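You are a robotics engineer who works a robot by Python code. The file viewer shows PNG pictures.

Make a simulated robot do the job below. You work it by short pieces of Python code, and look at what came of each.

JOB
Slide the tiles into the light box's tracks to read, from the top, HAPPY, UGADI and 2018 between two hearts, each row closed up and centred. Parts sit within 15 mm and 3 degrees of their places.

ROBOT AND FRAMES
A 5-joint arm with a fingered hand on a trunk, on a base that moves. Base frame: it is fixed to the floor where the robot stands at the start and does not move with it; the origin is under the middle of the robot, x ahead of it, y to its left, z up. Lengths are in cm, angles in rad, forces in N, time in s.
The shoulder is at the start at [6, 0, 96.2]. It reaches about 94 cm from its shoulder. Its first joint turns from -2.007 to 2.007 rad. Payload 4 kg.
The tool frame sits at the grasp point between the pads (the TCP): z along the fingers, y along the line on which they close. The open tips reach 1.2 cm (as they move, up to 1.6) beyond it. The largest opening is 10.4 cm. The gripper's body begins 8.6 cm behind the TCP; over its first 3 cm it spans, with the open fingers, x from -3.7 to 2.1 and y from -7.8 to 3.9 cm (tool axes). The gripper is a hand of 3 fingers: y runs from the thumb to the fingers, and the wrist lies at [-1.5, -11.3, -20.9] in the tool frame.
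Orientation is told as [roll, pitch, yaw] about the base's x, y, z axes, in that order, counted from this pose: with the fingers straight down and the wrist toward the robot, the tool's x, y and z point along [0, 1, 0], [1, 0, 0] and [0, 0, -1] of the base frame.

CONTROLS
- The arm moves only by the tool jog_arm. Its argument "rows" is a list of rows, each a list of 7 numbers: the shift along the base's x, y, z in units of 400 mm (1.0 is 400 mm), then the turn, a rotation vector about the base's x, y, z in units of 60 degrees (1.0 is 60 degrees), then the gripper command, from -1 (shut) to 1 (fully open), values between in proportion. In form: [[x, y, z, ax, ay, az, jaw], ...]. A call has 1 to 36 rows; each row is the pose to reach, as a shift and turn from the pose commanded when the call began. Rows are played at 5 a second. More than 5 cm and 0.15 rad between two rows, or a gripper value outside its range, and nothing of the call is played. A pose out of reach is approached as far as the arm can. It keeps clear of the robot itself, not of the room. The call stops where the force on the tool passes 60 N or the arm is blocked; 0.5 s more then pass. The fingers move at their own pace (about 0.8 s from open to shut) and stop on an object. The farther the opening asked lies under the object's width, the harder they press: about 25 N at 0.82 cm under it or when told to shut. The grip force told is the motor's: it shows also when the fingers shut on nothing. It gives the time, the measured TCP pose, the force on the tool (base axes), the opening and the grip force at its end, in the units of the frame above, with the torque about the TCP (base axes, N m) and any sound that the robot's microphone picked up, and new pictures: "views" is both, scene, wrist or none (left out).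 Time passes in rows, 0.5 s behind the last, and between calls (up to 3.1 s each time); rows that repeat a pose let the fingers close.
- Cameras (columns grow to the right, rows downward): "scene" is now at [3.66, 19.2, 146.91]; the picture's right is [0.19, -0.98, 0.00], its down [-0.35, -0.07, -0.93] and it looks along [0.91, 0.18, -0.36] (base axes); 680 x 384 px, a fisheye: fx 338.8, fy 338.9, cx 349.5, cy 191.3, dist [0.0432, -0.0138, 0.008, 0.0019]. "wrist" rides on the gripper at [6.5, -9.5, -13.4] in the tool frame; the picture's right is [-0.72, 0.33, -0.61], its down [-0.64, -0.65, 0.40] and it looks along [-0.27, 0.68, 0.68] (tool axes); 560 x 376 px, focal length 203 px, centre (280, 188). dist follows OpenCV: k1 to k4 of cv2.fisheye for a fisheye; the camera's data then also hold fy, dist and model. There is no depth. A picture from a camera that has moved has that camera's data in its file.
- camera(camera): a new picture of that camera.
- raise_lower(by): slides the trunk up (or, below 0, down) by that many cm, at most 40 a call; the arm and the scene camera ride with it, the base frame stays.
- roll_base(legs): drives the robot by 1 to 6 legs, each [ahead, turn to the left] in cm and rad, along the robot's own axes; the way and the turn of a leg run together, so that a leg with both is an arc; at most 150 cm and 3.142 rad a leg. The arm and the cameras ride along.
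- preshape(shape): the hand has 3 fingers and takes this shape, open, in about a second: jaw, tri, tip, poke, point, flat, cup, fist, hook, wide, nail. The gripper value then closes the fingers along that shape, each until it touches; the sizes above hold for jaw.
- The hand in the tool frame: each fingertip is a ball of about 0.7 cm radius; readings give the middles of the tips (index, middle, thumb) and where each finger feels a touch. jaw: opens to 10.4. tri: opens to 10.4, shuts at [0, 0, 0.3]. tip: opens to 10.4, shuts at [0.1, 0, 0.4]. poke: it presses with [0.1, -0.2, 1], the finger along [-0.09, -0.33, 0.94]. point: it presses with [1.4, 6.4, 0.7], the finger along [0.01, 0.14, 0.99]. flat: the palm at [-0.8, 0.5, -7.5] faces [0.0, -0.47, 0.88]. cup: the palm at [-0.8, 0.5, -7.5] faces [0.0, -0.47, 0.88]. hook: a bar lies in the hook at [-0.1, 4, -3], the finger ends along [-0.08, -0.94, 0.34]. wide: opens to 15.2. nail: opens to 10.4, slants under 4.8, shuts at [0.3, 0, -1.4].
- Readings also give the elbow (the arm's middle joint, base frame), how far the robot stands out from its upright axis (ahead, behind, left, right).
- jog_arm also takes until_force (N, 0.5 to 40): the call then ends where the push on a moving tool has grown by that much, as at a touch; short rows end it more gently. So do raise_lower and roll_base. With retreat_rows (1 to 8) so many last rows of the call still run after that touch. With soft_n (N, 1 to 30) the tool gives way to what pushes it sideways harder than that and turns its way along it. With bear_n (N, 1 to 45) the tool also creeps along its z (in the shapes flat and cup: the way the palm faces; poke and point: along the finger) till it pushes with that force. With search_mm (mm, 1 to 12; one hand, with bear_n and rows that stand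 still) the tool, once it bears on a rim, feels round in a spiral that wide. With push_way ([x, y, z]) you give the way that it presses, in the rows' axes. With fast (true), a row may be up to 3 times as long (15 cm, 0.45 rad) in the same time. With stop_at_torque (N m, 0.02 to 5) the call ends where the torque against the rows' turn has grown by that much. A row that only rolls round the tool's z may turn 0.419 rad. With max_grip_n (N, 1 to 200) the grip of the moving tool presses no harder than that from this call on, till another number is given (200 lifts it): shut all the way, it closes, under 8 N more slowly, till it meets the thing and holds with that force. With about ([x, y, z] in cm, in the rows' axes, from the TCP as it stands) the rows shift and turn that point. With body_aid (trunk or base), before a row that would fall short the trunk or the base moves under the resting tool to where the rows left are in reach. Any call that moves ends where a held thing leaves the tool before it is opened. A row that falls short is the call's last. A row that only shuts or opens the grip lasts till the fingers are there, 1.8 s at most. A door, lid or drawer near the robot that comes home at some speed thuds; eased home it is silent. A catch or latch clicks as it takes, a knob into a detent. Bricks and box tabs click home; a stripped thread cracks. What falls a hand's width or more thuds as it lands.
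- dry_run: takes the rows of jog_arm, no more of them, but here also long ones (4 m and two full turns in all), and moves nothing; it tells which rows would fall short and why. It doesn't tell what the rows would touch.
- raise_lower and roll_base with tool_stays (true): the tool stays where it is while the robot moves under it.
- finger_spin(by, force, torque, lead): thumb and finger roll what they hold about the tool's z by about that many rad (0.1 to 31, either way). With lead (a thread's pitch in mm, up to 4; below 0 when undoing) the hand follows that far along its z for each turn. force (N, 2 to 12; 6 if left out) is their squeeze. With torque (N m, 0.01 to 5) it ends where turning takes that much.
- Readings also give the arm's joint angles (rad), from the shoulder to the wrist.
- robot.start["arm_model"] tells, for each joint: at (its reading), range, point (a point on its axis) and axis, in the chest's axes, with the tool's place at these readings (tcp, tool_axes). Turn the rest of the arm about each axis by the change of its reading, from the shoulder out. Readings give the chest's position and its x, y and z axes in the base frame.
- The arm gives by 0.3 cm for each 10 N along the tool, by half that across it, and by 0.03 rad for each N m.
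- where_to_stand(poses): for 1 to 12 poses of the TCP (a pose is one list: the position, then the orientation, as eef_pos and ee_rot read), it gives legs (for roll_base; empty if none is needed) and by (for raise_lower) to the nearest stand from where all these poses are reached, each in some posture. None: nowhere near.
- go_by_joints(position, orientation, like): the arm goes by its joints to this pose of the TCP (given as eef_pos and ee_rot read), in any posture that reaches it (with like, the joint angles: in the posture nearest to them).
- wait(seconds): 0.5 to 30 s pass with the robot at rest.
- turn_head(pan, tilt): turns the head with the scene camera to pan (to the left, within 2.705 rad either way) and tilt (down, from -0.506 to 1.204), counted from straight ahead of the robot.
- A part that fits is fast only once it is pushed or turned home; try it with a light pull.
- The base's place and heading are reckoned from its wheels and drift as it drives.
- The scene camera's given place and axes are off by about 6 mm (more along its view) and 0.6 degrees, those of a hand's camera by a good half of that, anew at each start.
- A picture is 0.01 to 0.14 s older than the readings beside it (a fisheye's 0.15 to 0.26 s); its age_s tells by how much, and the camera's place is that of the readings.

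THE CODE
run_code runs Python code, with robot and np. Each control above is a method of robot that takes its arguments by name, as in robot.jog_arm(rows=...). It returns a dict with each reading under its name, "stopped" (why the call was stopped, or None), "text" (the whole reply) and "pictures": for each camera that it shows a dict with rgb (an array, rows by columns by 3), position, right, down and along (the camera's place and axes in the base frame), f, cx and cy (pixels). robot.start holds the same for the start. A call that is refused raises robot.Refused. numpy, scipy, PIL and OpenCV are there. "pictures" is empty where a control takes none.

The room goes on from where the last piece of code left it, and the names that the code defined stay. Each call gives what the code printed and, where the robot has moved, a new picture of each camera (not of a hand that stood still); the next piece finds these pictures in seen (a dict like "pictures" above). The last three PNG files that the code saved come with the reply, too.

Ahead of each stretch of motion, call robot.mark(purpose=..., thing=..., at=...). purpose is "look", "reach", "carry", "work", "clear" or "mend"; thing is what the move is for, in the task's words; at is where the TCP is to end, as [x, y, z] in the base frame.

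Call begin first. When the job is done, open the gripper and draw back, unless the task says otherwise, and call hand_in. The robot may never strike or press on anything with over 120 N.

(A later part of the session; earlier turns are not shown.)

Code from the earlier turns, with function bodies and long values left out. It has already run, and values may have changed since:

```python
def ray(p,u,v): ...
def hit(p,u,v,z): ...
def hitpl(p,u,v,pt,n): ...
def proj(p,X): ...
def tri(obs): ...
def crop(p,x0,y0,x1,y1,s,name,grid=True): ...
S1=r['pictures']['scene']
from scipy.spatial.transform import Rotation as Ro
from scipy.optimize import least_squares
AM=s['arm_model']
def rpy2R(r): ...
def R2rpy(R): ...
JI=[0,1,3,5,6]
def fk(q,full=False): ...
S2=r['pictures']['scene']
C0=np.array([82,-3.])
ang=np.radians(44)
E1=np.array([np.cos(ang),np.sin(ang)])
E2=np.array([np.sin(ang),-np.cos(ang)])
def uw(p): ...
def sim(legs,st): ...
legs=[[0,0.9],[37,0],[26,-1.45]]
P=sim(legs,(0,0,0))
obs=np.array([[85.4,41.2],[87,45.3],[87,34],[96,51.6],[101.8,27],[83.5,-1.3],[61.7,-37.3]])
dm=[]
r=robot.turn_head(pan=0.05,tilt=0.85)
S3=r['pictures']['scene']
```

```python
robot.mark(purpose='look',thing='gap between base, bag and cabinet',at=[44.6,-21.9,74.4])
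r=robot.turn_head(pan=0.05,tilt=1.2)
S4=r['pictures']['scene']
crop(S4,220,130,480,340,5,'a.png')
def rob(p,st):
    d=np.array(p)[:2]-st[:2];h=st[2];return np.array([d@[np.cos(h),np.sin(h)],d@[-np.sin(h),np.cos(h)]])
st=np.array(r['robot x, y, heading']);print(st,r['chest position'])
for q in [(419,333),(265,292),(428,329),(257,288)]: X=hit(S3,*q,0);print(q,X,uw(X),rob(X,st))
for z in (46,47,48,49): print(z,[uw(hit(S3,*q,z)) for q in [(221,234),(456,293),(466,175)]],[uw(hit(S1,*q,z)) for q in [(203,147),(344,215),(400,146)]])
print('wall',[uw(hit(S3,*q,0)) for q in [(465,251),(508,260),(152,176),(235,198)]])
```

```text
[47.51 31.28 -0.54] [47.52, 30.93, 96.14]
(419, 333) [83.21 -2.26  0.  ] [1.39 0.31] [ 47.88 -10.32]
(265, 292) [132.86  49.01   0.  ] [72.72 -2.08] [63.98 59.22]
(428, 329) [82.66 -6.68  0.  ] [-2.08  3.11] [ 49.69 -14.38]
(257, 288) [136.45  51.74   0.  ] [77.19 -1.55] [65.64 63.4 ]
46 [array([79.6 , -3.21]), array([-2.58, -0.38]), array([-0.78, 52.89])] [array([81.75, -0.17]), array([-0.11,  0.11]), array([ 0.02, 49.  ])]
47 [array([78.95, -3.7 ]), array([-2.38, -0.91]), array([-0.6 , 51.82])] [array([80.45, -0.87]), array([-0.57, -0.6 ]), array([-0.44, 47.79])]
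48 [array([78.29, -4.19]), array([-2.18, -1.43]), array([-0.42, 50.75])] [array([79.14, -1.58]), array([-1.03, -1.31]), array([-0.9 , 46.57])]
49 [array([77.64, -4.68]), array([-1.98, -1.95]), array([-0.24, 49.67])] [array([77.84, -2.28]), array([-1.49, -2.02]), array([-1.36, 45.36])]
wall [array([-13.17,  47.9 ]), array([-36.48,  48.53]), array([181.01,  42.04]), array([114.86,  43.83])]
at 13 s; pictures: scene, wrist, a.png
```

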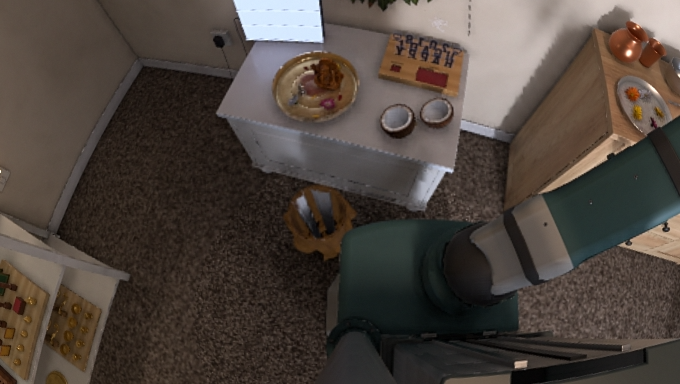

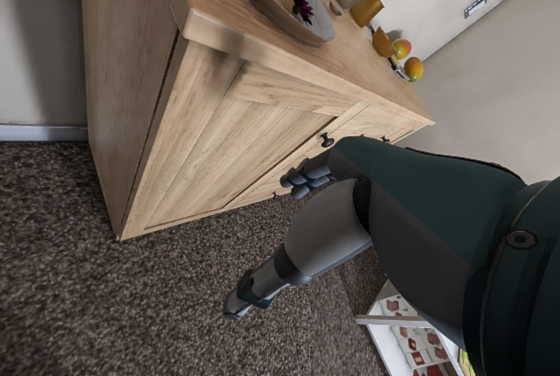

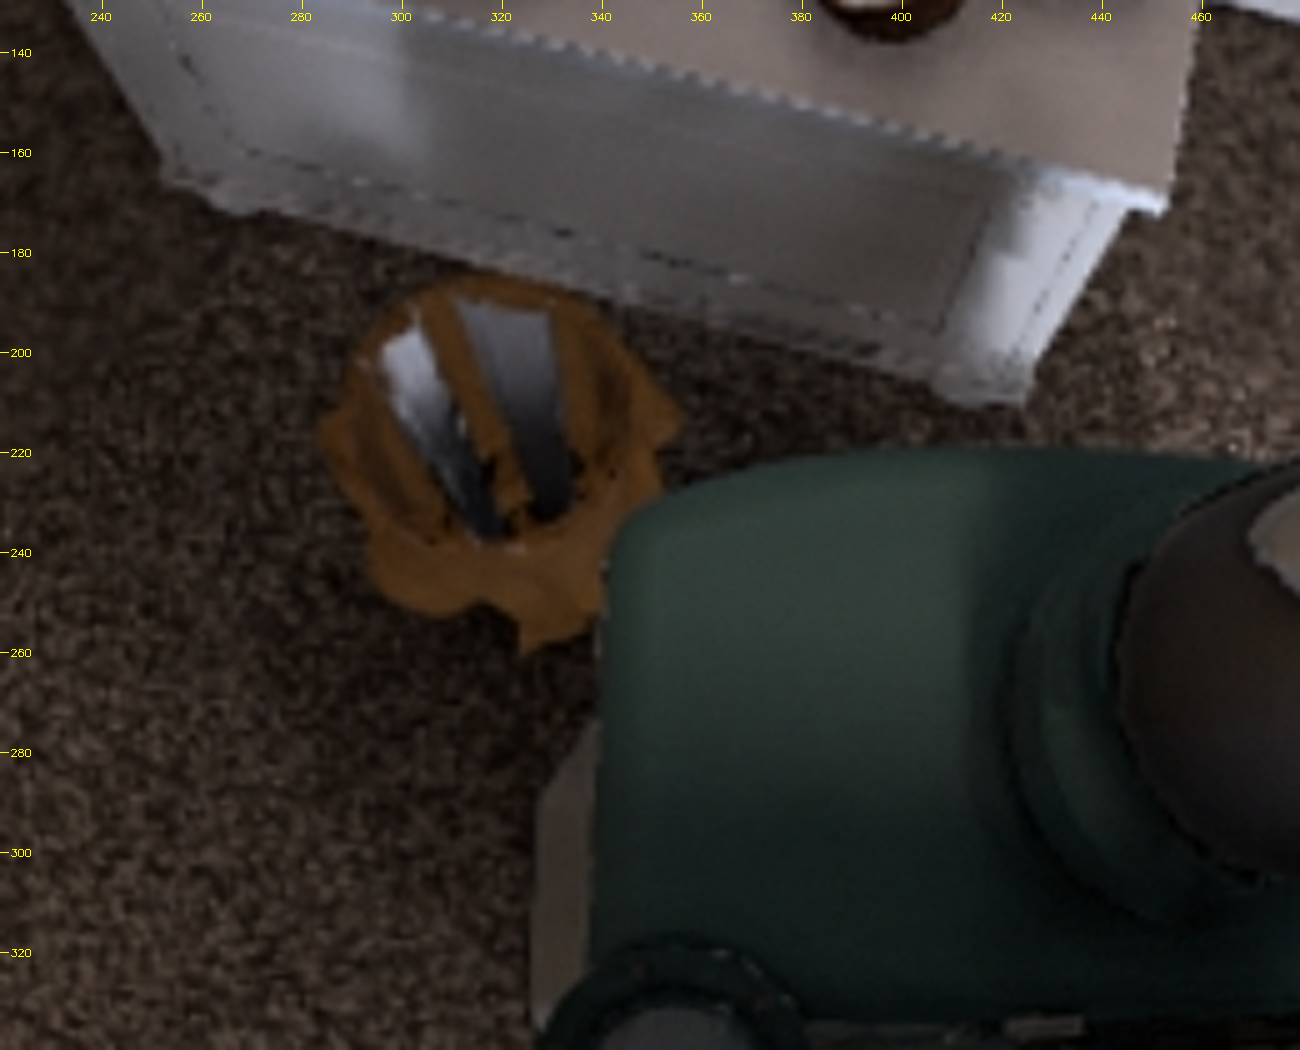

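```python
ZT=48.7
FL=hit(S3,221,234,ZT);FR=hit(S3,456,293,ZT)
C0=FR[:2].copy();E1=(FL-FR)[:2];E1/=np.linalg.norm(E1);E2=np.array([E1[1],-E1[0]])
print(C0,np.degrees(np.arctan2(E1[1],E1[0])))
def W(u,w,z): return np.r_[C0+u*E1+w*E2,z]
print('robot',uw(st),'chest',uw(r['chest position']),np.degrees(st[2]-np.arctan2(E2[1],E2[0])))
for z in (0,4,8):
  print('bag',z,[uw(hit(S4,*q,z)) for q in [(325,260),(333,257),(340,253),(356,213),(352,228),(305,252),(284,216)]])
print('bagS2',[uw(hit(S2,*q,0)) for q in [(300,131),(292,128),(315,128),(330,103)]], uw(hit(S2,388,134,0)))
print('foot',uw(hit(S4,416,210,0)),uw(hit(S4,268,172,0)))
print('wall',[uw(hit(S3,*q,0)) for q in [(465,251),(508,260),(152,176),(235,198)]],uw(hit(S3,466,175,ZT)))
a=hit(S3,252,162.7,ZT+.3);b=hit(S3,326,168,ZT+.3);print('box',uw(a),uw(b),np.linalg.norm(a-b))
t=(a-b)/np.linalg.norm(a-b);n=np.array([t[1],-t[0],0]);print(np.degrees(np.arctan2(n[1],n[0])-np.arctan2(E2[1],E2[0])))
for q in [(239,118),(322,121.5),(260,134),(316,137.3),(264,148.4),(317,152),(263,162.4),(314,166.3)]: X=hitpl(S3,*q,a,n);print(q,uw(X),X[2])
print('rack',[uw(hit(S3,*q,ZT)) for q in [(379.5,204),(456,220)]],[uw(hit(S3,*q,ZT+2)) for q in [(379,200),(457,215.5),(391,160),(462,173)]])
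print('letters',[uw(hit(S3,*q,ZT+2.5)) for q in [(399,181.5),(413,184),(424,186),(434,188.5),(447,190.5),(408,168),(419,171),(431,173.5),(443,175.5)]])
print('coco',[uw(hit(S3,*q,ZT+5)) for q in [(398,245),(437,236)]],'plate',[uw(hit(S3,*q,ZT+3)) for q in [(276,212),(359,212),(318,178),(318,247)]])
```

```text
[79.28 -3.13] 45.96768880639304
robot [  2.65 -46.76] chest [  2.41 -46.51] 12.97799869751634
bag 0 [array([ 35.81, -30.29]), array([ 32.96, -28.15]), array([ 30.63, -25.71]), array([28.84, -6.94]), array([ 28.71, -13.89]), array([ 44.89, -29.39]), array([ 58.68, -16.85])]
bag 4 [array([ 35.34, -30.87]), array([ 32.58, -28.79]), array([ 30.31, -26.42]), array([28.57, -8.19]), array([ 28.44, -14.94]), array([ 44.16, -30.  ]), array([ 57.56, -17.81])]
bag 8 [array([ 34.88, -31.45]), array([ 32.19, -29.43]), array([ 29.99, -27.13]), array([28.31, -9.44]), array([ 28.18, -15.99]), array([ 43.44, -30.6 ]), array([ 56.45, -18.78])]
bagS2 [array([ 36.08, -26.44]), array([ 40.26, -27.98]), array([ 31.99, -20.26]), array([37.37, -4.78])] [4.31 1.77]
foot [3.76 1.41] [73.11  1.06]
wall [array([-12.83,  49.28]), array([-36.14,  49.11]), array([181.44,  50.09]), array([115.26,  49.61])] [-0.03 51.82]
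box [84.82 34.88] [54.47 39.88] 30.754902389927175
9.354880788126195
(239, 118) [85.19 34.82] 71.64757852128479
(322, 121.5) [54.76 39.84] 71.66882191105555
(260, 134) [78.4  35.94] 64.46140682590178
(316, 137.3) [57.33 39.41] 64.34511675590608
(264, 148.4) [78.12 35.99] 57.289862604693596
(317, 152) [57.45 39.39] 57.16531805632077
(263, 162.4) [79.97 35.68] 49.60015865856822
(314, 166.3) [59.17 39.11] 49.44479922598414
rack [array([30.45, 28.02]), array([ 2.57, 28.11])] [array([30.79, 28.12]), array([ 2.74, 28.56]), array([30.58, 49.5 ]), array([ 2.06, 50.33])]
letters [array([25.47, 38.41]), array([20.21, 38.6 ]), array([16.07, 38.74]), array([12.26, 38.53]), array([ 7.36, 38.89]), array([23.32, 46.41]), array([18.93, 45.99]), array([14.22, 45.97]), array([ 9.52, 46.23])]
coco [array([20.79,  9.48]), array([ 9.18, 15.98])] plate [array([63.42, 12.5 ]), array([36.07, 20.29]), array([54.69, 31.56]), array([44.94,  3.31])]
at 13 s; pictures: none, as the robot has not moved
```

```python
LOG=[]
state={}
def upd(r):
    state['r']=r
    state['p']=np.array(r['eef_pos']);state['R']=rpy2R(r['ee_rot'])
    state['q']=np.array(r['joint angles'])[JI]
    state['cp']=np.array(r['chest position']);state['cR']=np.array(r['chest axes']).T
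    LOG.append({k:v for k,v in r.items() if k not in('pictures','text')})
    return r
upd(r)
def FK(q):
    p,R=fk(q);return state['cp']+state['cR']@p,state['cR']@R
print(FK(state['q'])[0],state['p'],Ro.from_matrix(FK(state['q'])[1]@state['R'].T).as_rotvec())
def torows(poses,jaws,p0,R0_):
    rows=[]
    for (p,R),j in zip(poses,jaws):
        rows.append([float(x) for x in np.r_[(p-p0)/40,Ro.from_matrix(R@R0_.T).as_rotvec()/np.radians(60),j]])
    return rows
def ease(n,a=0.25):
    t=(np.arange(1,n+1))/n
    v=1/(1-a)
    return np.where(t<a,v*t*t/(2*a),np.where(t>1-a,1-v*(1-t)**2/(2*a),v*(t-a/2)))
def resample(dense,step=4.5,rstep=0.14,a=0.2,nmin=2):
    d=[0]
    for (p,R),(p2,R2) in zip(dense[:-1],dense[1:]):
        d.append(d[-1]+max(np.linalg.norm(p2-p)/step,Ro.from_matrix(R2@R.T).magnitude()/rstep,1e-9))
    d=np.array(d);n=max(nmin,int(np.ceil(d[-1]/(1-a))))
    out=[];fr=[]
    for e in ease(n,a)*d[-1]:
        i=min(np.searchsorted(d,e-1e-12),len(d)-1);i=max(i,1);f=(e-d[i-1])/(d[i]-d[i-1])
        (p,R),(p2,R2)=dense[i-1],dense[i]
        out.append((p+(p2-p)*f,Ro.from_rotvec(f*Ro.from_matrix(R2@R.T).as_rotvec()).as_matrix()@R));fr.append((i-1+f)/(len(d)-1))
    return out,np.array(fr)
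q0=state['q'].copy();q1=np.array([-0.2,0.35,1.85,0.3,0.0])
print(FK(q1)[0],R2rpy(FK(q1)[1]))
dense=[FK(q0+(q1-q0)*f) for f in np.linspace(0,1,60)]
poses,fr=resample(dense)
rows=torows(poses,[1]*len(poses),*dense[0])
print(len(rows));print(robot.dry_run(rows=rows)['text'])
print([ (np.round(uw(p)),round(p[2])) for p,R in poses])
```

```text
[ 44.57 -21.95  74.32] [ 44.57 -21.88  74.4 ] [-0. -0.  0.]
[107.06   9.88  87.93] [-0.    0.   -0.34]
22
every row is in reach
fingertips at the last pose, as now bent (base frame): [[112.8, 8.5, 87.7], [112.3, 6.8, 87.6], [101.6, 11.9, 87.8]]
[(array([-37., -11.]), 74), (array([-37., -10.]), 75), (array([-35.,  -8.]), 75), (array([-33.,  -5.]), 76), (array([-31.,  -2.]), 76), (array([-28.,   1.]), 77), (array([-24.,   4.]), 78), (array([-21.,   7.]), 79), (array([-17.,   9.]), 79), (array([-13.,  11.]), 80), (array([-9., 12.]), 81), (array([-5., 14.]), 82), (array([-0., 15.]), 82), (array([ 4., 15.]), 83), (array([ 8., 15.]), 84), (array([13., 15.]), 85), (array([17., 14.]), 86), (array([21., 13.]), 86), (array([24., 12.]), 87), (array([27., 12.]), 88), (array([28., 11.]), 88), (array([29., 11.]), 88)]
at 13 s; pictures: scene, wrist
```

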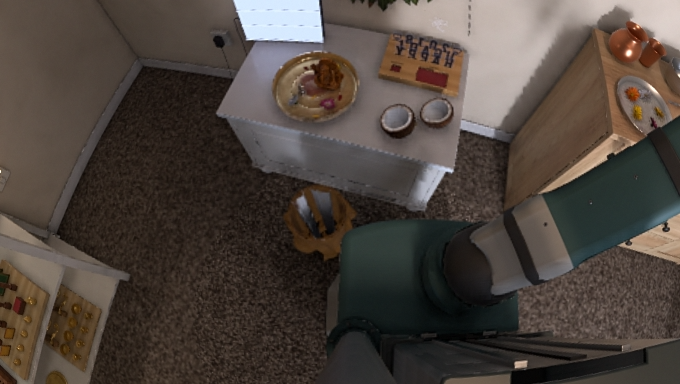

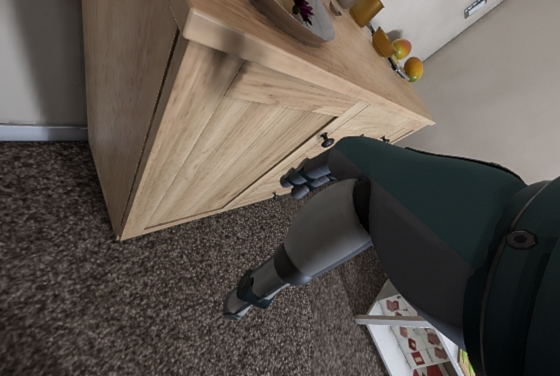

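```python
robot.mark(purpose='reach',thing='bring the hand forward over the cabinet',at=[float(x) for x in dense[-1][0]])
r=upd(robot.jog_arm(rows=rows));print(r['stopped'],r['eef_pos'],r['ee_rot'],r['joint angles'],r['stands out'],r['chest position'])
legs=[[9.3,-0.72],[9.5,0.84]]
st=np.array(r['robot x, y, heading']);P=sim(legs,st);print(uw(P[-1]),np.degrees(P[-1,2]-np.arctan2(E2[1],E2[0])))
robot.mark(purpose='reach',thing='working stand at the light box and tile rack',at=[float(x) for x in W(33,26,88)])
r=upd(robot.roll_base(legs=legs));print(r['stopped']);print(r['text'])
st=np.array(r['robot x, y, heading']);print(uw(st))
```

```text
None [107.12, 10.0, 88.0] [0.003, 0.002, -0.35] [-0.201, 0.349, 0.0, 1.848, 0.0, 0.3, 0.005] [69.7, 28.6, 32.6, 32.6] [47.53, 30.94, 96.14]
[  0.77 -28.54] 19.85349223908622
stopped in leg 2: the robot was blocked (the scanner: something stands in the base's way); the commanded pose is now the measured one
time: 25.7
eef_pos: [106.19, -18.49, 88.01]
ee_rot: [0.002, 0.003, -0.653]
force: [0.2, -0.5, 0.3]
torque: [0.01, 0.04, 0.01]
opening: 10.4
finger_force: 0.1
shape: jaw
fingertips: [[0.58, 5.84, 0.25], [-1.13, 5.9, 0.41], [-0.05, -5.95, 0.22]]
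joint angles: [-0.201, 0.349, 0.0, 1.85, 0.0, 0.298, 0.005]
elbow: [71.78, 5.86, 126.86]
trunk travel left (down, up): [-47.5, 51.5]
robot x, y, heading: [55.61, 19.28, -0.852]
stands out: [69.7, 28.6, 32.6, 32.6]
chest position: [55.63, 19.33, 96.29]
chest axes: [[0.6609, -0.7505, 0.0], [0.7505, 0.6609, -0.0001], [0.0001, 0.0, 1.0]]
head pan, tilt: [0.049, 1.199]
stops so far: 1
stopped in leg 2: the robot was blocked (the scanner: something stands in the base's way); the commanded pose is now the measured one
[ -0.34 -32.6 ]
at 26 s; pictures: scene, wrist
```

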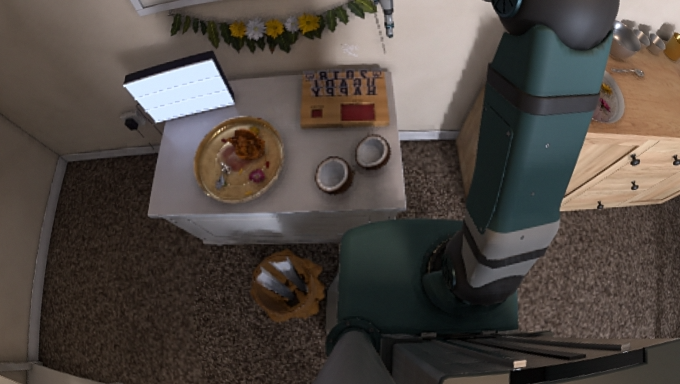

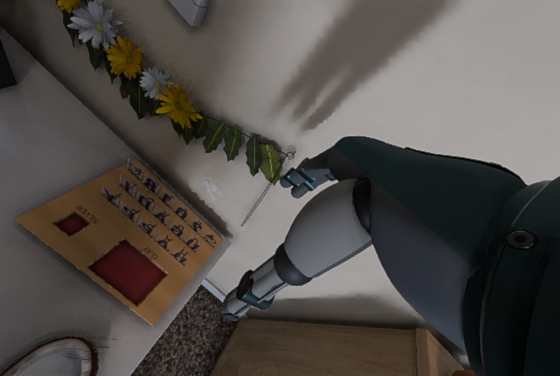

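```python
S5=seen['scene'];W5=seen['wrist']
crop(W5,10,140,240,335,6,'a.png')
crop(S5,110,30,410,260,4,'b.png')
print('foot',uw(hit(S5,214,245,0)),'bag',[uw(hit(S5,*q,0)) for q in [(325,285),(322,268),(320,310),(300,319)]])
print('top',[uw(hit(S5,*q,ZT)) for q in [(149,215),(406,207),(392,66)]])
print('box',[uw(hit(S5,*q,ZT+.3)) for q in [(156,123),(233,104)]])
print('wall',[uw(hit(S5,*q,0)) for q in [(405,140),(455,139),(67,161),(150,153)]])
```

```text
foot [76.05 -0.4 ] bag [array([ 26.91, -17.69]), array([ 28.05, -10.58]), array([ 29.12, -27.92]), array([ 37.3 , -31.54])]
top [array([79.38, -1.9 ]), array([ 0.18, -1.17]), array([-0.41, 51.62])]
box [array([84.09, 32.15]), array([54.96, 37.19])]
wall [array([-11.74,  48.65]), array([-36.94,  49.05]), array([181.75,  47.42]), array([119.17,  47.79])]
at 26 s; pictures: a.png, b.png
```

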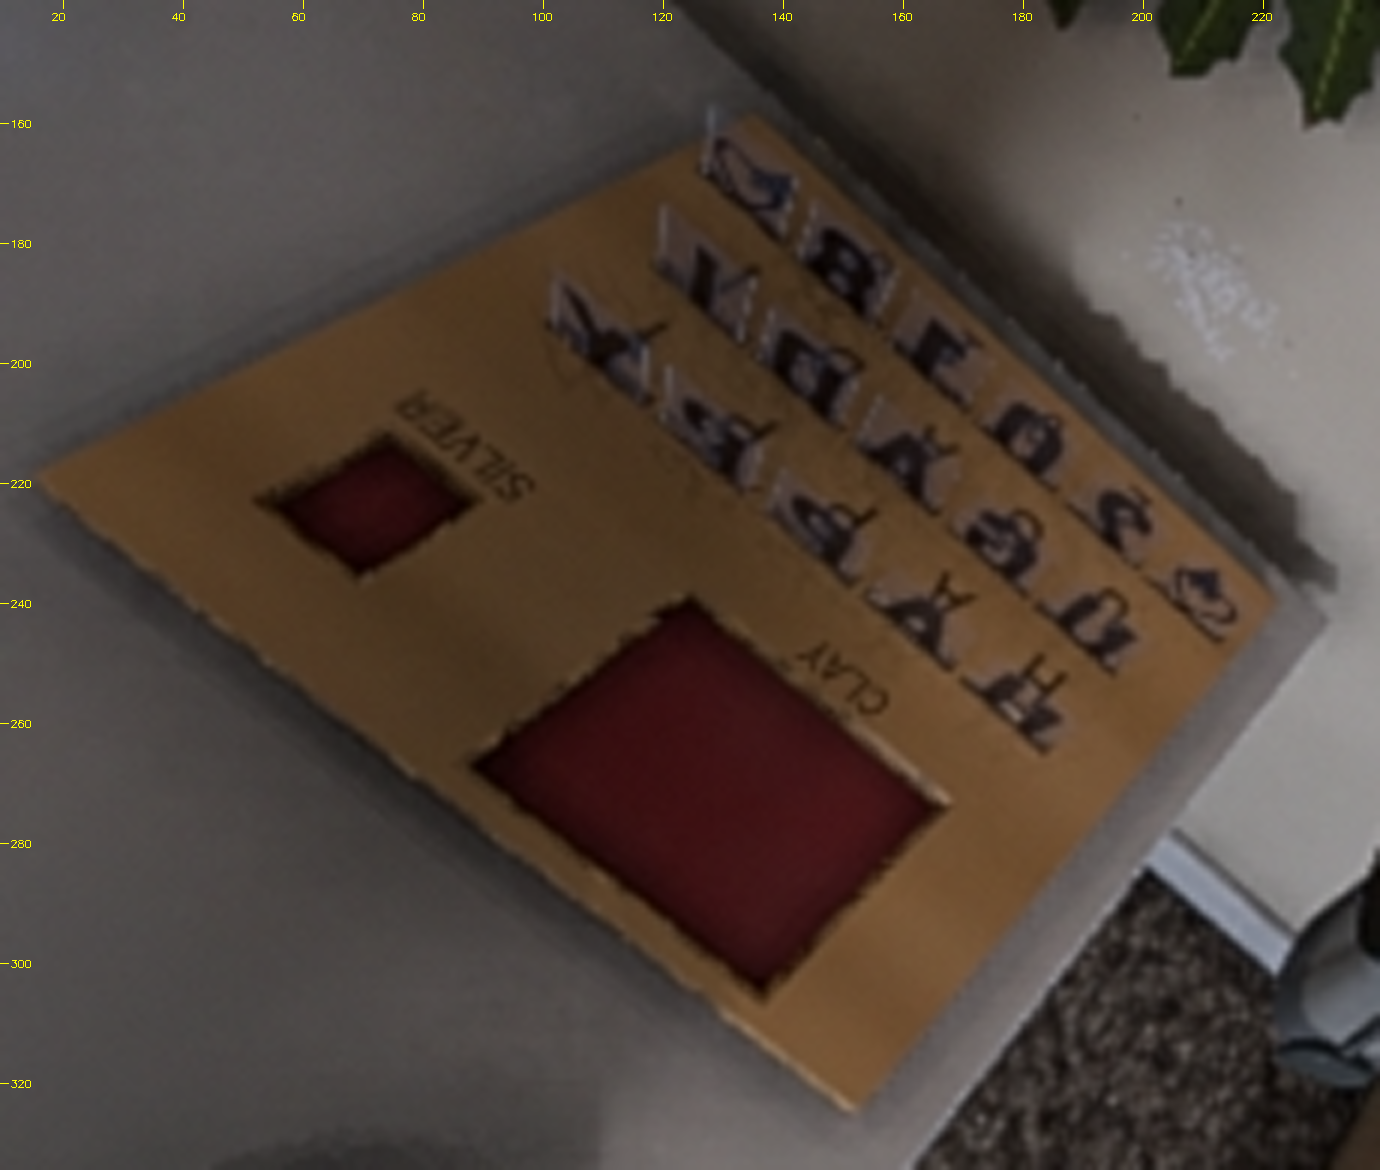

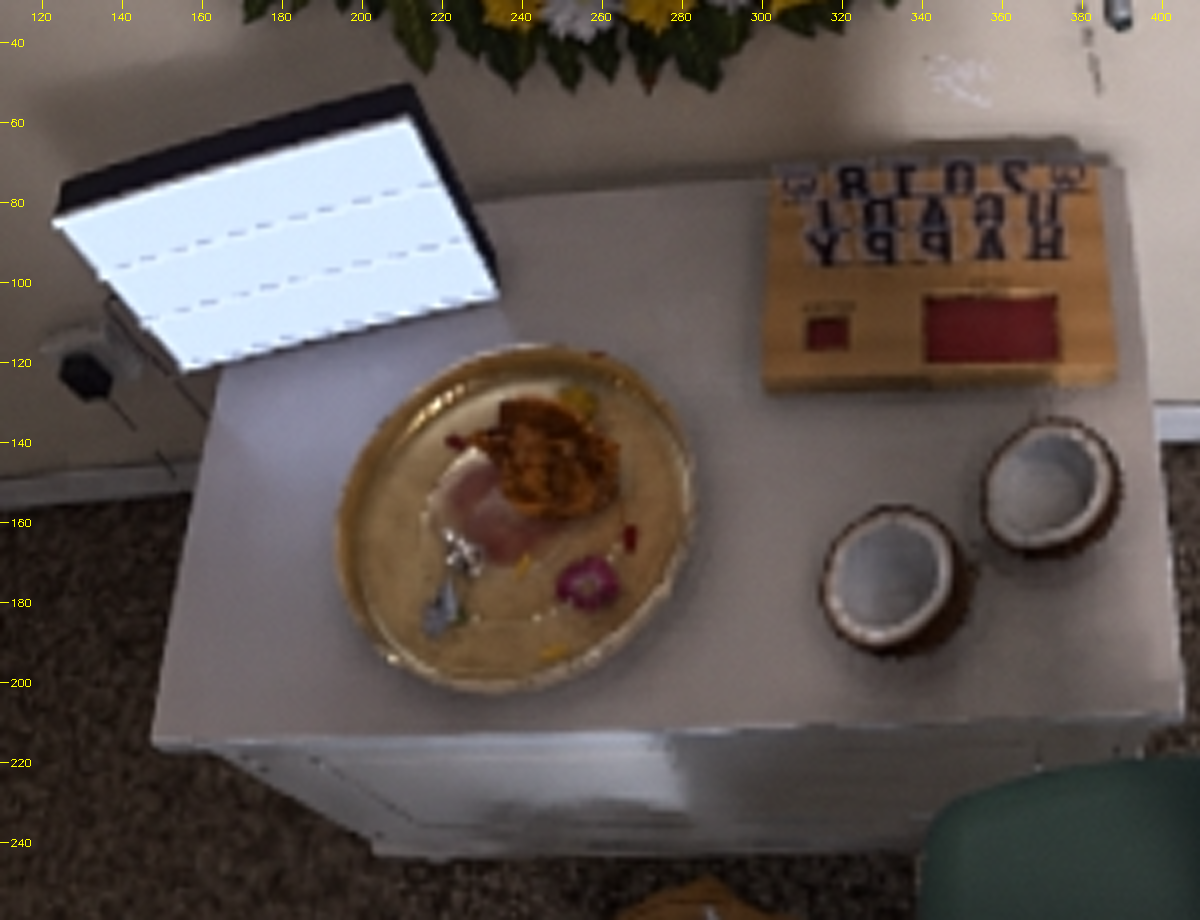

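```python
robot.mark(purpose='reach',thing='working stand at the light box and tile rack',at=[float(x) for x in W(37,18,73)])
r=upd(robot.roll_base(legs=[[0,0.52]]));print(r['stopped'],r['robot x, y, heading'],r['chest position'])
S6=r['pictures']['scene'];W6=robot.camera(camera='wrist')['pictures']['wrist']
if not r['stopped']:
    r=upd(robot.raise_lower(by=-15));print(r['stopped'],r['eef_pos'],r['chest position'])
    r=upd(robot.preshape(shape='tip'));print(r['text'])
    r=upd(robot.turn_head(pan=-0.1,tilt=0.75))
```

```text
None [55.93, 19.5, -0.343] [55.6, 19.36, 96.29]
None [118.22, 10.56, 72.98] [55.63, 19.39, 81.25]
time: 34.0
eef_pos: [118.22, 10.56, 72.95]
ee_rot: [0.001, 0.004, -0.149]
force: [-0.6, -0.4, 0.3]
torque: [-0.01, 0.05, -0.01]
opening: 9.82
finger_force: 0.0
shape: tip
fingertips: [[-0.05, 5.81, 0.22], [-0.87, -0.26, -4.52], [0.01, -5.91, 0.13]]
joint angles: [-0.201, 0.351, 0.0, 1.85, 0.0, 0.298, 0.005]
elbow: [76.31, 15.13, 111.54]
trunk travel left (down, up): [-32.5, 66.5]
robot x, y, heading: [55.93, 19.5, -0.345]
stands out: [68.5, 28.6, 32.6, 32.6]
chest position: [55.62, 19.39, 81.25]
chest axes: [[0.9411, -0.338, 0.0], [0.338, 0.9411, -0.0001], [0.0001, 0.0001, 1.0]]
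head pan, tilt: [0.049, 1.199]
stops so far: 1
at 35 s; pictures: scene, wrist
```

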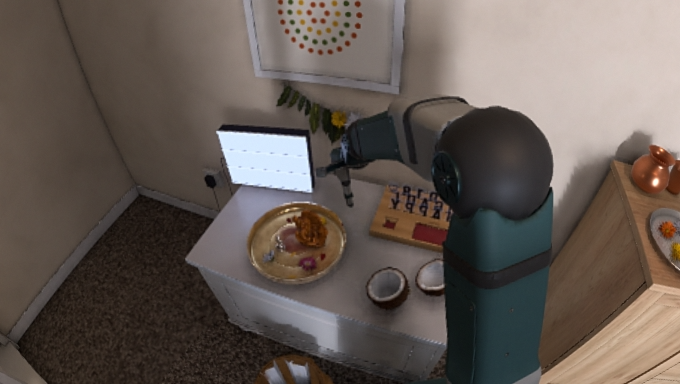

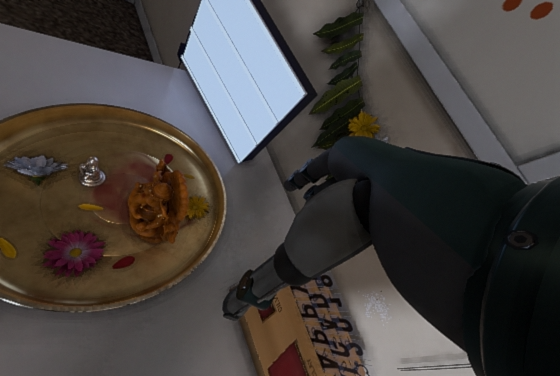

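```python
S7=seen['scene'];W7=seen['wrist']
crop(W7,165,0,335,175,7,'a.png')
crop(W6,120,0,290,175,7,'b.png')
crop(S7,205,110,385,220,7,'c.png')
```

```text
at 35 s; pictures: a.png, b.png, c.png
```

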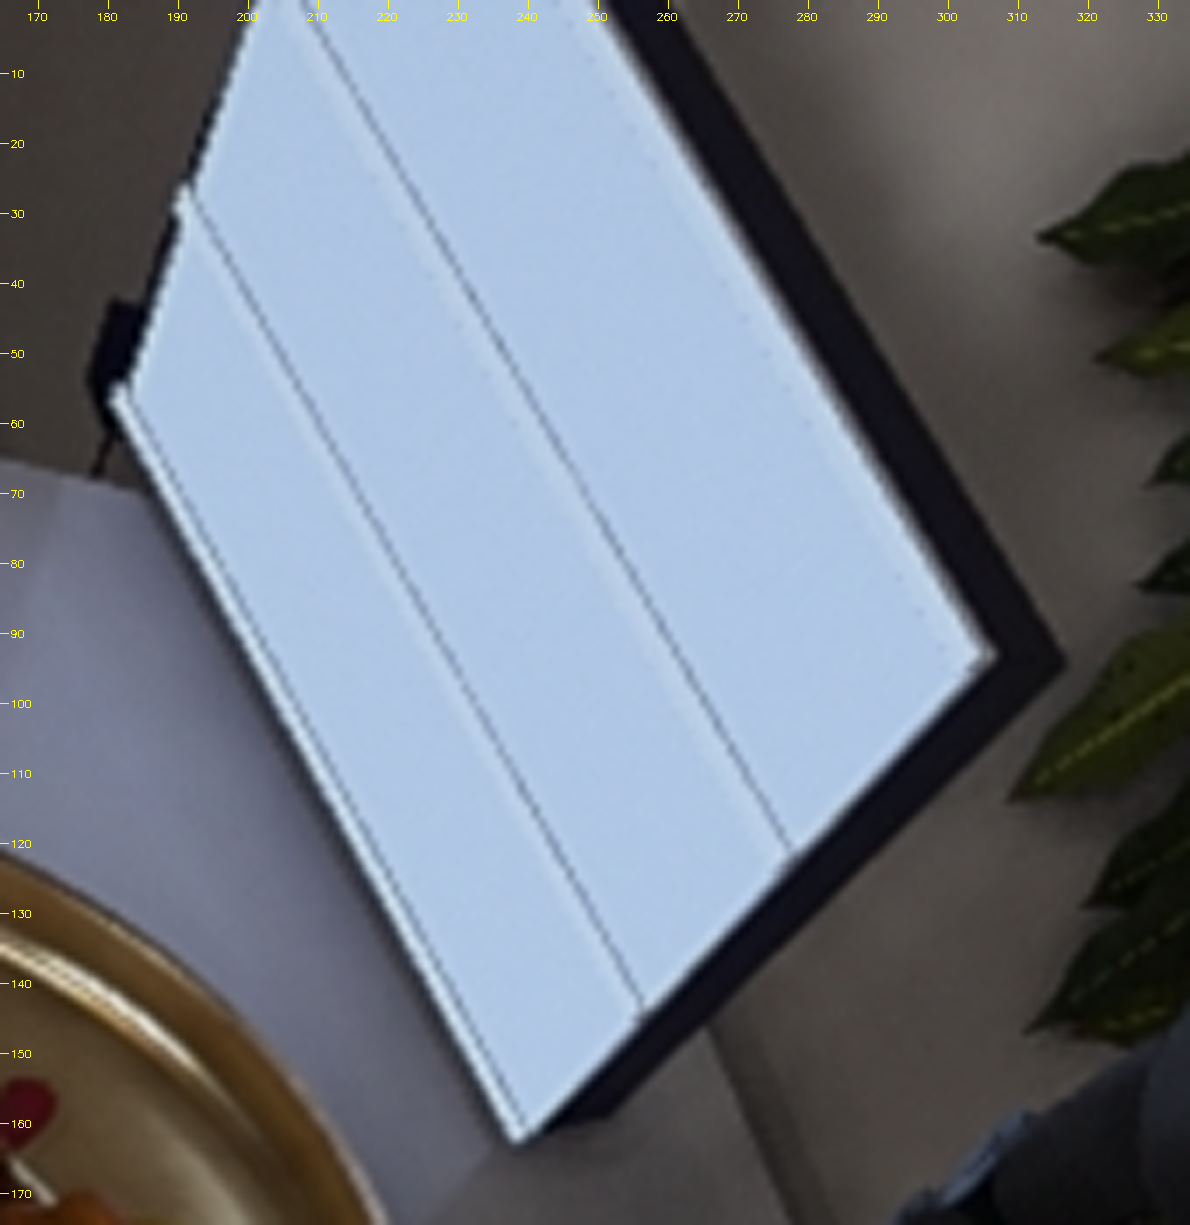

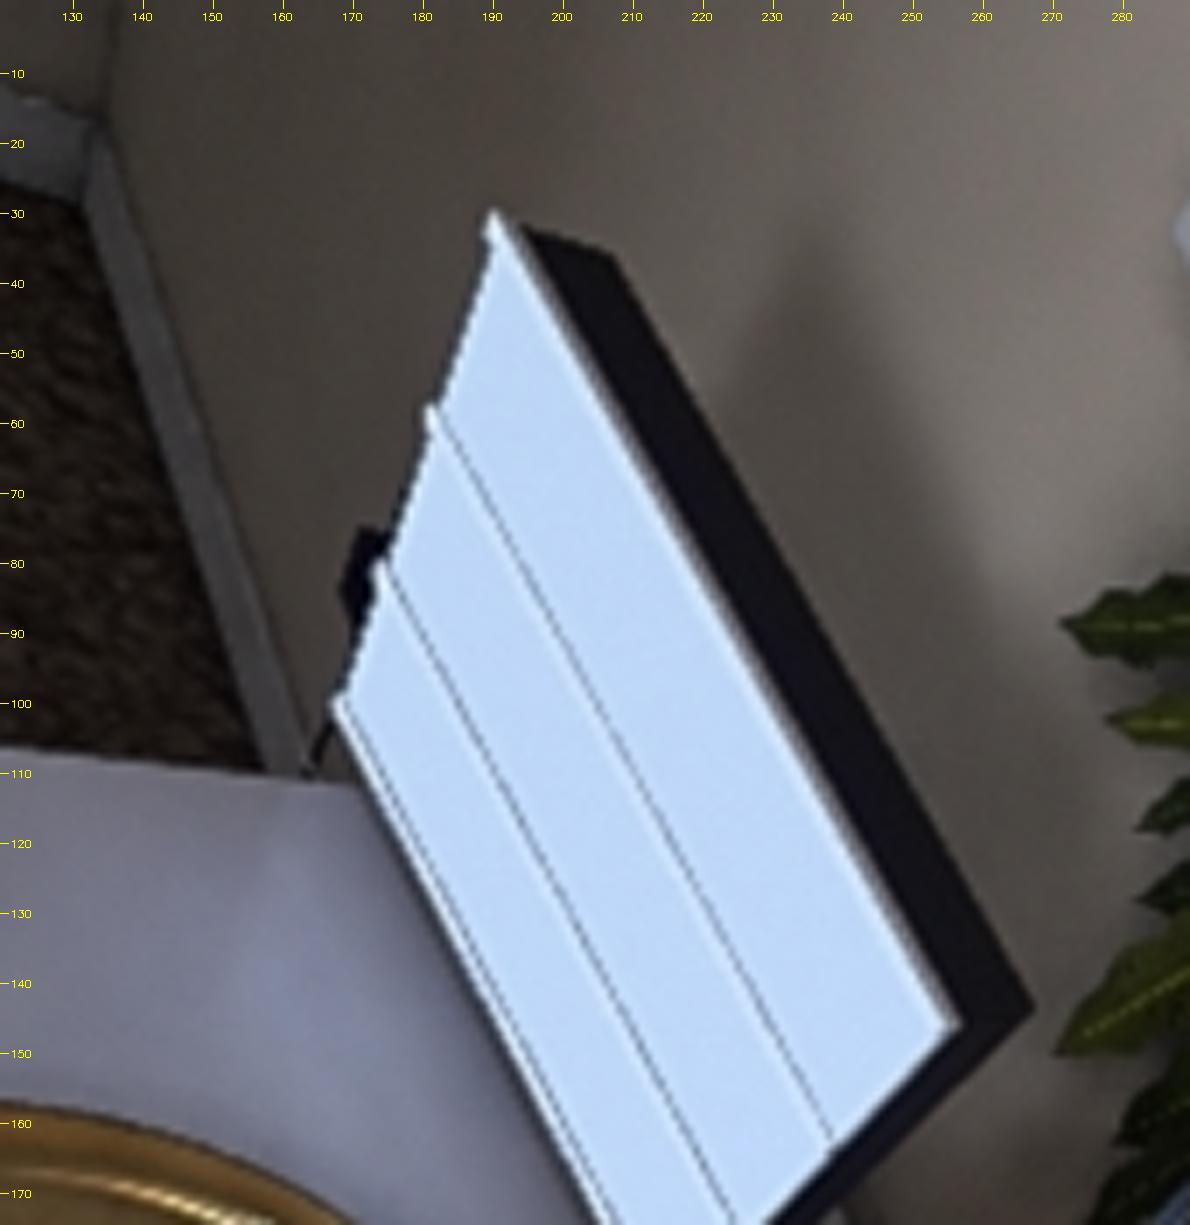

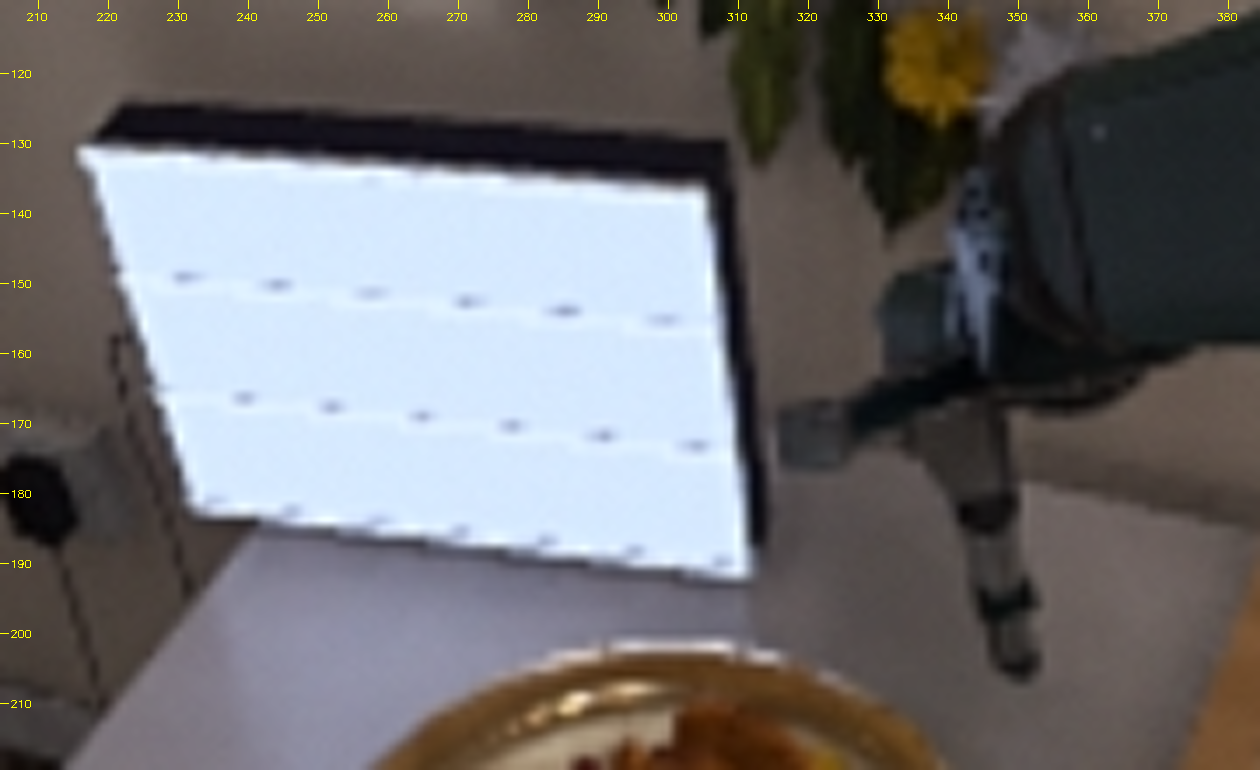

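```python
F={'TRb':[(W7,316.7,94),(W6,267.5,143.2),(S7,308.5,130)],
'TRf':[(W7,307,93),(W6,257,145.8),(S7,305.5,135.8)],
'TLf':[(W6,190,29.5),(S7,215.8,130.5)],
'TLb':[(W6,207,36),(S7,222.5,124.3)],
'BL':[(W7,180.2,57),(W6,167.2,100.5),(S7,231.8,183.3)],
'BR':[(W7,238.4,163.3),(S7,312,192.3)],
'r1R':[(W7,277.8,121.8),(W6,238.8,162.7)],
'r2L':[(W7,192,27),(W6,175,80)],
}
for k,o in F.items():
    X,e=tri(o);print(k,X,uw(X),e)
print(uw(state['cp']),uw(state['cp']+state['cR']@[6,0,0]))
print({a:b for a,b in W7.items() if a!='rgb'})
Rt=state['R'];print(Rt.T@(W7['position']-state['p']),Rt.T@W7['right'],Rt.T@W7['down'],Rt.T@W7['along'])
```

```text
TRb [145.52   9.1   73.36] [54.83 39.12] [array([3.3, 0.4]), array([ 2.3, -0.2]), array([-2.2,  2.7])]
TRf [142.15  11.14  73.8 ] [53.95 35.28] [array([ 4.1, -0.1]), array([ 2.2, -0.3]), array([-2. ,  3.1])]
TLf [155.76  34.5   75.72] [80.21 28.83] [array([ 0.9, -1.7]), array([0.3, 1.1])]
TLb [158.52  32.02  75.66] [80.34 32.54] [array([ 0.9, -1.5]), array([0.2, 1.1])]
BL [155.98  34.47  54.2 ] [80.34 29.  ] [array([ 2.2, -1.8]), array([-0.3,  1.2]), array([-0.5,  1. ])]
BR [127.94  14.55  66.26] [46.52 22.69] [array([0.1, 0.8]), array([-0.3, -0.2])]
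r1R [142.    11.75  66.04] [54.29 34.74] [array([0.1, 0.1]), array([-0.1, -0.1])]
r2L [159.86  35.7   58.79] [83.92 30.94] [array([0.3, 0.2]), array([-0.2, -0.2])]
[ -0.26 -32.67] [  2.21 -27.2 ]
{'position': array([109.92,  18.39,  86.41]), 'right': array([ 0.22, -0.76,  0.61]), 'down': array([-0.74, -0.54, -0.4 ]), 'along': array([ 0.64, -0.36, -0.68]), 'f': 202.7, 'cx': 280.0, 'cy': 188.0, 'age_s': 0.028}
[  6.54  -9.42 -13.42] [-0.72  0.33 -0.61] [-0.64 -0.65  0.41] [-0.27  0.69  0.68]
at 35 s; pictures: none, as the robot has not moved
```

```python
CAMP=Rt.T@(W7['position']-state['p']);CAMR=np.stack([Rt.T@W7[k] for k in('right','down','along')],1)
def camof(p,R):
    M=R@CAMR
    return dict(position=p+R@CAMP,right=M[:,0],down=M[:,1],along=M[:,2],f=202.7,cx=280.,cy=188.)
# analytic arm geometry
SH=np.array([6,0,0.01]);L1=np.linalg.norm(np.array(AM['point'][3])-AM['point'][1]);L2=np.linalg.norm(np.array(AM['point'][5])-AM['point'][3])
T0=np.array(AM['tool_axes']).T
WR=T0.T@(np.array(AM['point'][5])-AM['tcp']);AX=T0.T@np.array(AM['axis'][6]);AX/=np.linalg.norm(AX)
print(L1,L2,WR,AX)
def ik(p,pitch,q7,q0=None):
    # pitch = q2+q4+q6 (sum of the three parallel joints)
    if q0 is None:q0=np.array([-0.2,1.0,0.9])
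    def f(x): return FK([x[0],x[1],x[2],pitch-x[1]-x[2],q7])[0]-p
    o=least_squares(f,np.clip(q0[:3],[-1.9,-.3,.04],[1.9,2.6,2.5]),bounds=([-1.95,-.31,.035],[1.95,2.7,2.56]))
    x=o.x;return np.array([x[0],x[1],x[2],pitch-x[1]-x[2],q7]),np.linalg.norm(o.fun)
print(state['q'][1:4].sum())
BR1=np.array([142.0,11.75,66.04]);bt=np.array([159.86-142,35.7-11.75,0]);bt/=np.linalg.norm(bt);bn=np.array([bt[1],-bt[0],0]);UP=np.array([0,0,1.])
ZT=50.3
def handsph(op=3):
    h=op/2+.7
    return [((0,-h,.3),.8),((0,h,.3),.8),((0,-h-1.3,-2.5),1.2),((0,h+1,-2.5),1.2),((0,-h-2.5,-5.5),1.6),((0,h+1.3,-5.5),1.5),((-1,1.5,-4),2),((0,-5,-9),2.8),((-.8,.5,-10),3.3),((-1,-4,-12.5),4),((-1.2,-7.5,-16),4.3),(tuple(WR),5),((6.5,-9.5,-13.4),2.2)]
WALLW=49.3
def clear(p,R,op=3):
    out={'box':99,'wall':99,'table':99,'idol':99}
    for c,r_ in handsph(op):
        X=p+R@np.array(c);d=X-BR1
        l=np.array([d@bt-15,d@bn-2.2,X[2]-62]);db=np.linalg.norm(np.maximum(abs(l)-[15,2.4,11.6],0))
        out['box']=min(out['box'],db-r_);out['wall']=min(out['wall'],WALLW-(2.5 if X[2]>66 else 0)-uw(X)[1]-r_);out['table']=min(out['table'],X[2]-ZT-3-r_)
        out['idol']=min(out['idol'],np.hypot(max(np.linalg.norm(uw(X)-[46,20])-5,0),max(X[2]-61,0))-r_)
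    return out
rng=np.random.default_rng(0);best=[]
for i in range(40000):
    q=np.array([rng.uniform(-.4,.1),rng.uniform(.8,1.7),rng.uniform(.1,1.3),0,rng.uniform(-1.2,1.2)]);q[3]=rng.uniform(1.8,3.1)-q[1]-q[2]
    p,R=FK(q);c=camof(p,R);d=BR1-c['position'];dist=np.linalg.norm(d)
    if dist>14 or d@c['along']<3:continue
    u,v=proj(c,BR1)[0]
    if not(30<u<330 and 25<v<150 or 30<u<220 and 25<v<330):continue
    cl=clear(p,R)
    if min(cl.values())<2.5:continue
    best.append(((d@bt)/dist/dist,q,p,d@bt,d@bn,d[2],u,v,cl))
best.sort(key=lambda x:-x[0])
for b in best[:8]:print(b[1],uw(b[2]),b[2][2].round(1),np.round(b[3:8],1),{k:round(v,1) for k,v in b[8].items()})
```

```text
34.13220473394592 35.654231165459166 [ -1.51 -11.34 -20.93] [-0.   0.6  0.8]
2.5000000000000004
[-0.11  1.28  1.05 -0.45  0.89] [48.02 43.25] 57.5 [  9.4   6.6  -1.7  43.9 163.1] {'box': np.float64(5.8), 'wall': np.float64(2.6), 'table': np.float64(2.6), 'idol': np.float64(5.0)}
[-0.1   1.19  1.01  0.    1.15] [46.74 42.62] 58.7 [ 10.1   2.9  -7.3  33.8 316.3] {'box': np.float64(6.6), 'wall': np.float64(2.7), 'table': np.float64(4.2), 'idol': np.float64(9.2)}
[-0.14  1.23  0.98 -0.26  0.25] [49.13 43.22] 59.1 [  6.6   7.9  -1.1 186.6  89.1] {'box': np.float64(5.8), 'wall': np.float64(3.2), 'table': np.float64(3.6), 'idol': np.float64(4.5)}
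[-0.13  1.21  0.91  0.14  0.42] [47.85 40.84] 57.8 [  6.4   6.9  -4.6 161.  106.3] {'box': np.float64(6.4), 'wall': np.float64(3.0), 'table': np.float64(3.1), 'idol': np.float64(8.1)}
[-0.12  1.18  1.17 -0.37  1.05] [47.67 41.27] 58.9 [  9.9   7.1  -4.8  87.9 222.3] {'box': np.float64(5.6), 'wall': np.float64(4.4), 'table': np.float64(4.3), 'idol': np.float64(6.0)}
[-0.11  1.18  0.89  0.27  0.08] [44.48 40.99] 58.1 [  8.9   7.7  -4.2 180.3  27. ] {'box': np.float64(8.8), 'wall': np.float64(2.8), 'table': np.float64(3.3), 'idol': np.float64(7.6)}
[-0.1   1.11  1.15  0.01  1.19] [45.42 40.11] 58.1 [ 11.    4.4  -7.4  39.8 267.9] {'box': np.float64(7.5), 'wall': np.float64(5.1), 'table': np.float64(3.4), 'idol': np.float64(8.3)}
[-0.15  1.46  0.23  0.74 -0.69] [45.8  42.78] 60.7 [ 10.4   7.7  -4.6 299.8  49.1] {'box': np.float64(3.4), 'wall': np.float64(3.4), 'table': np.float64(6.3), 'idol': np.float64(8.3)}
at 35 s; pictures: none, as the robot has not moved
```

```python
crop(W6,0,0,560,376,2,'a.png');crop(W7,0,0,560,376,2,'b.png')
crop(W6,190,255,340,376,8,'c.png')
```

```text
at 35 s; pictures: a.png, b.png, c.png
```

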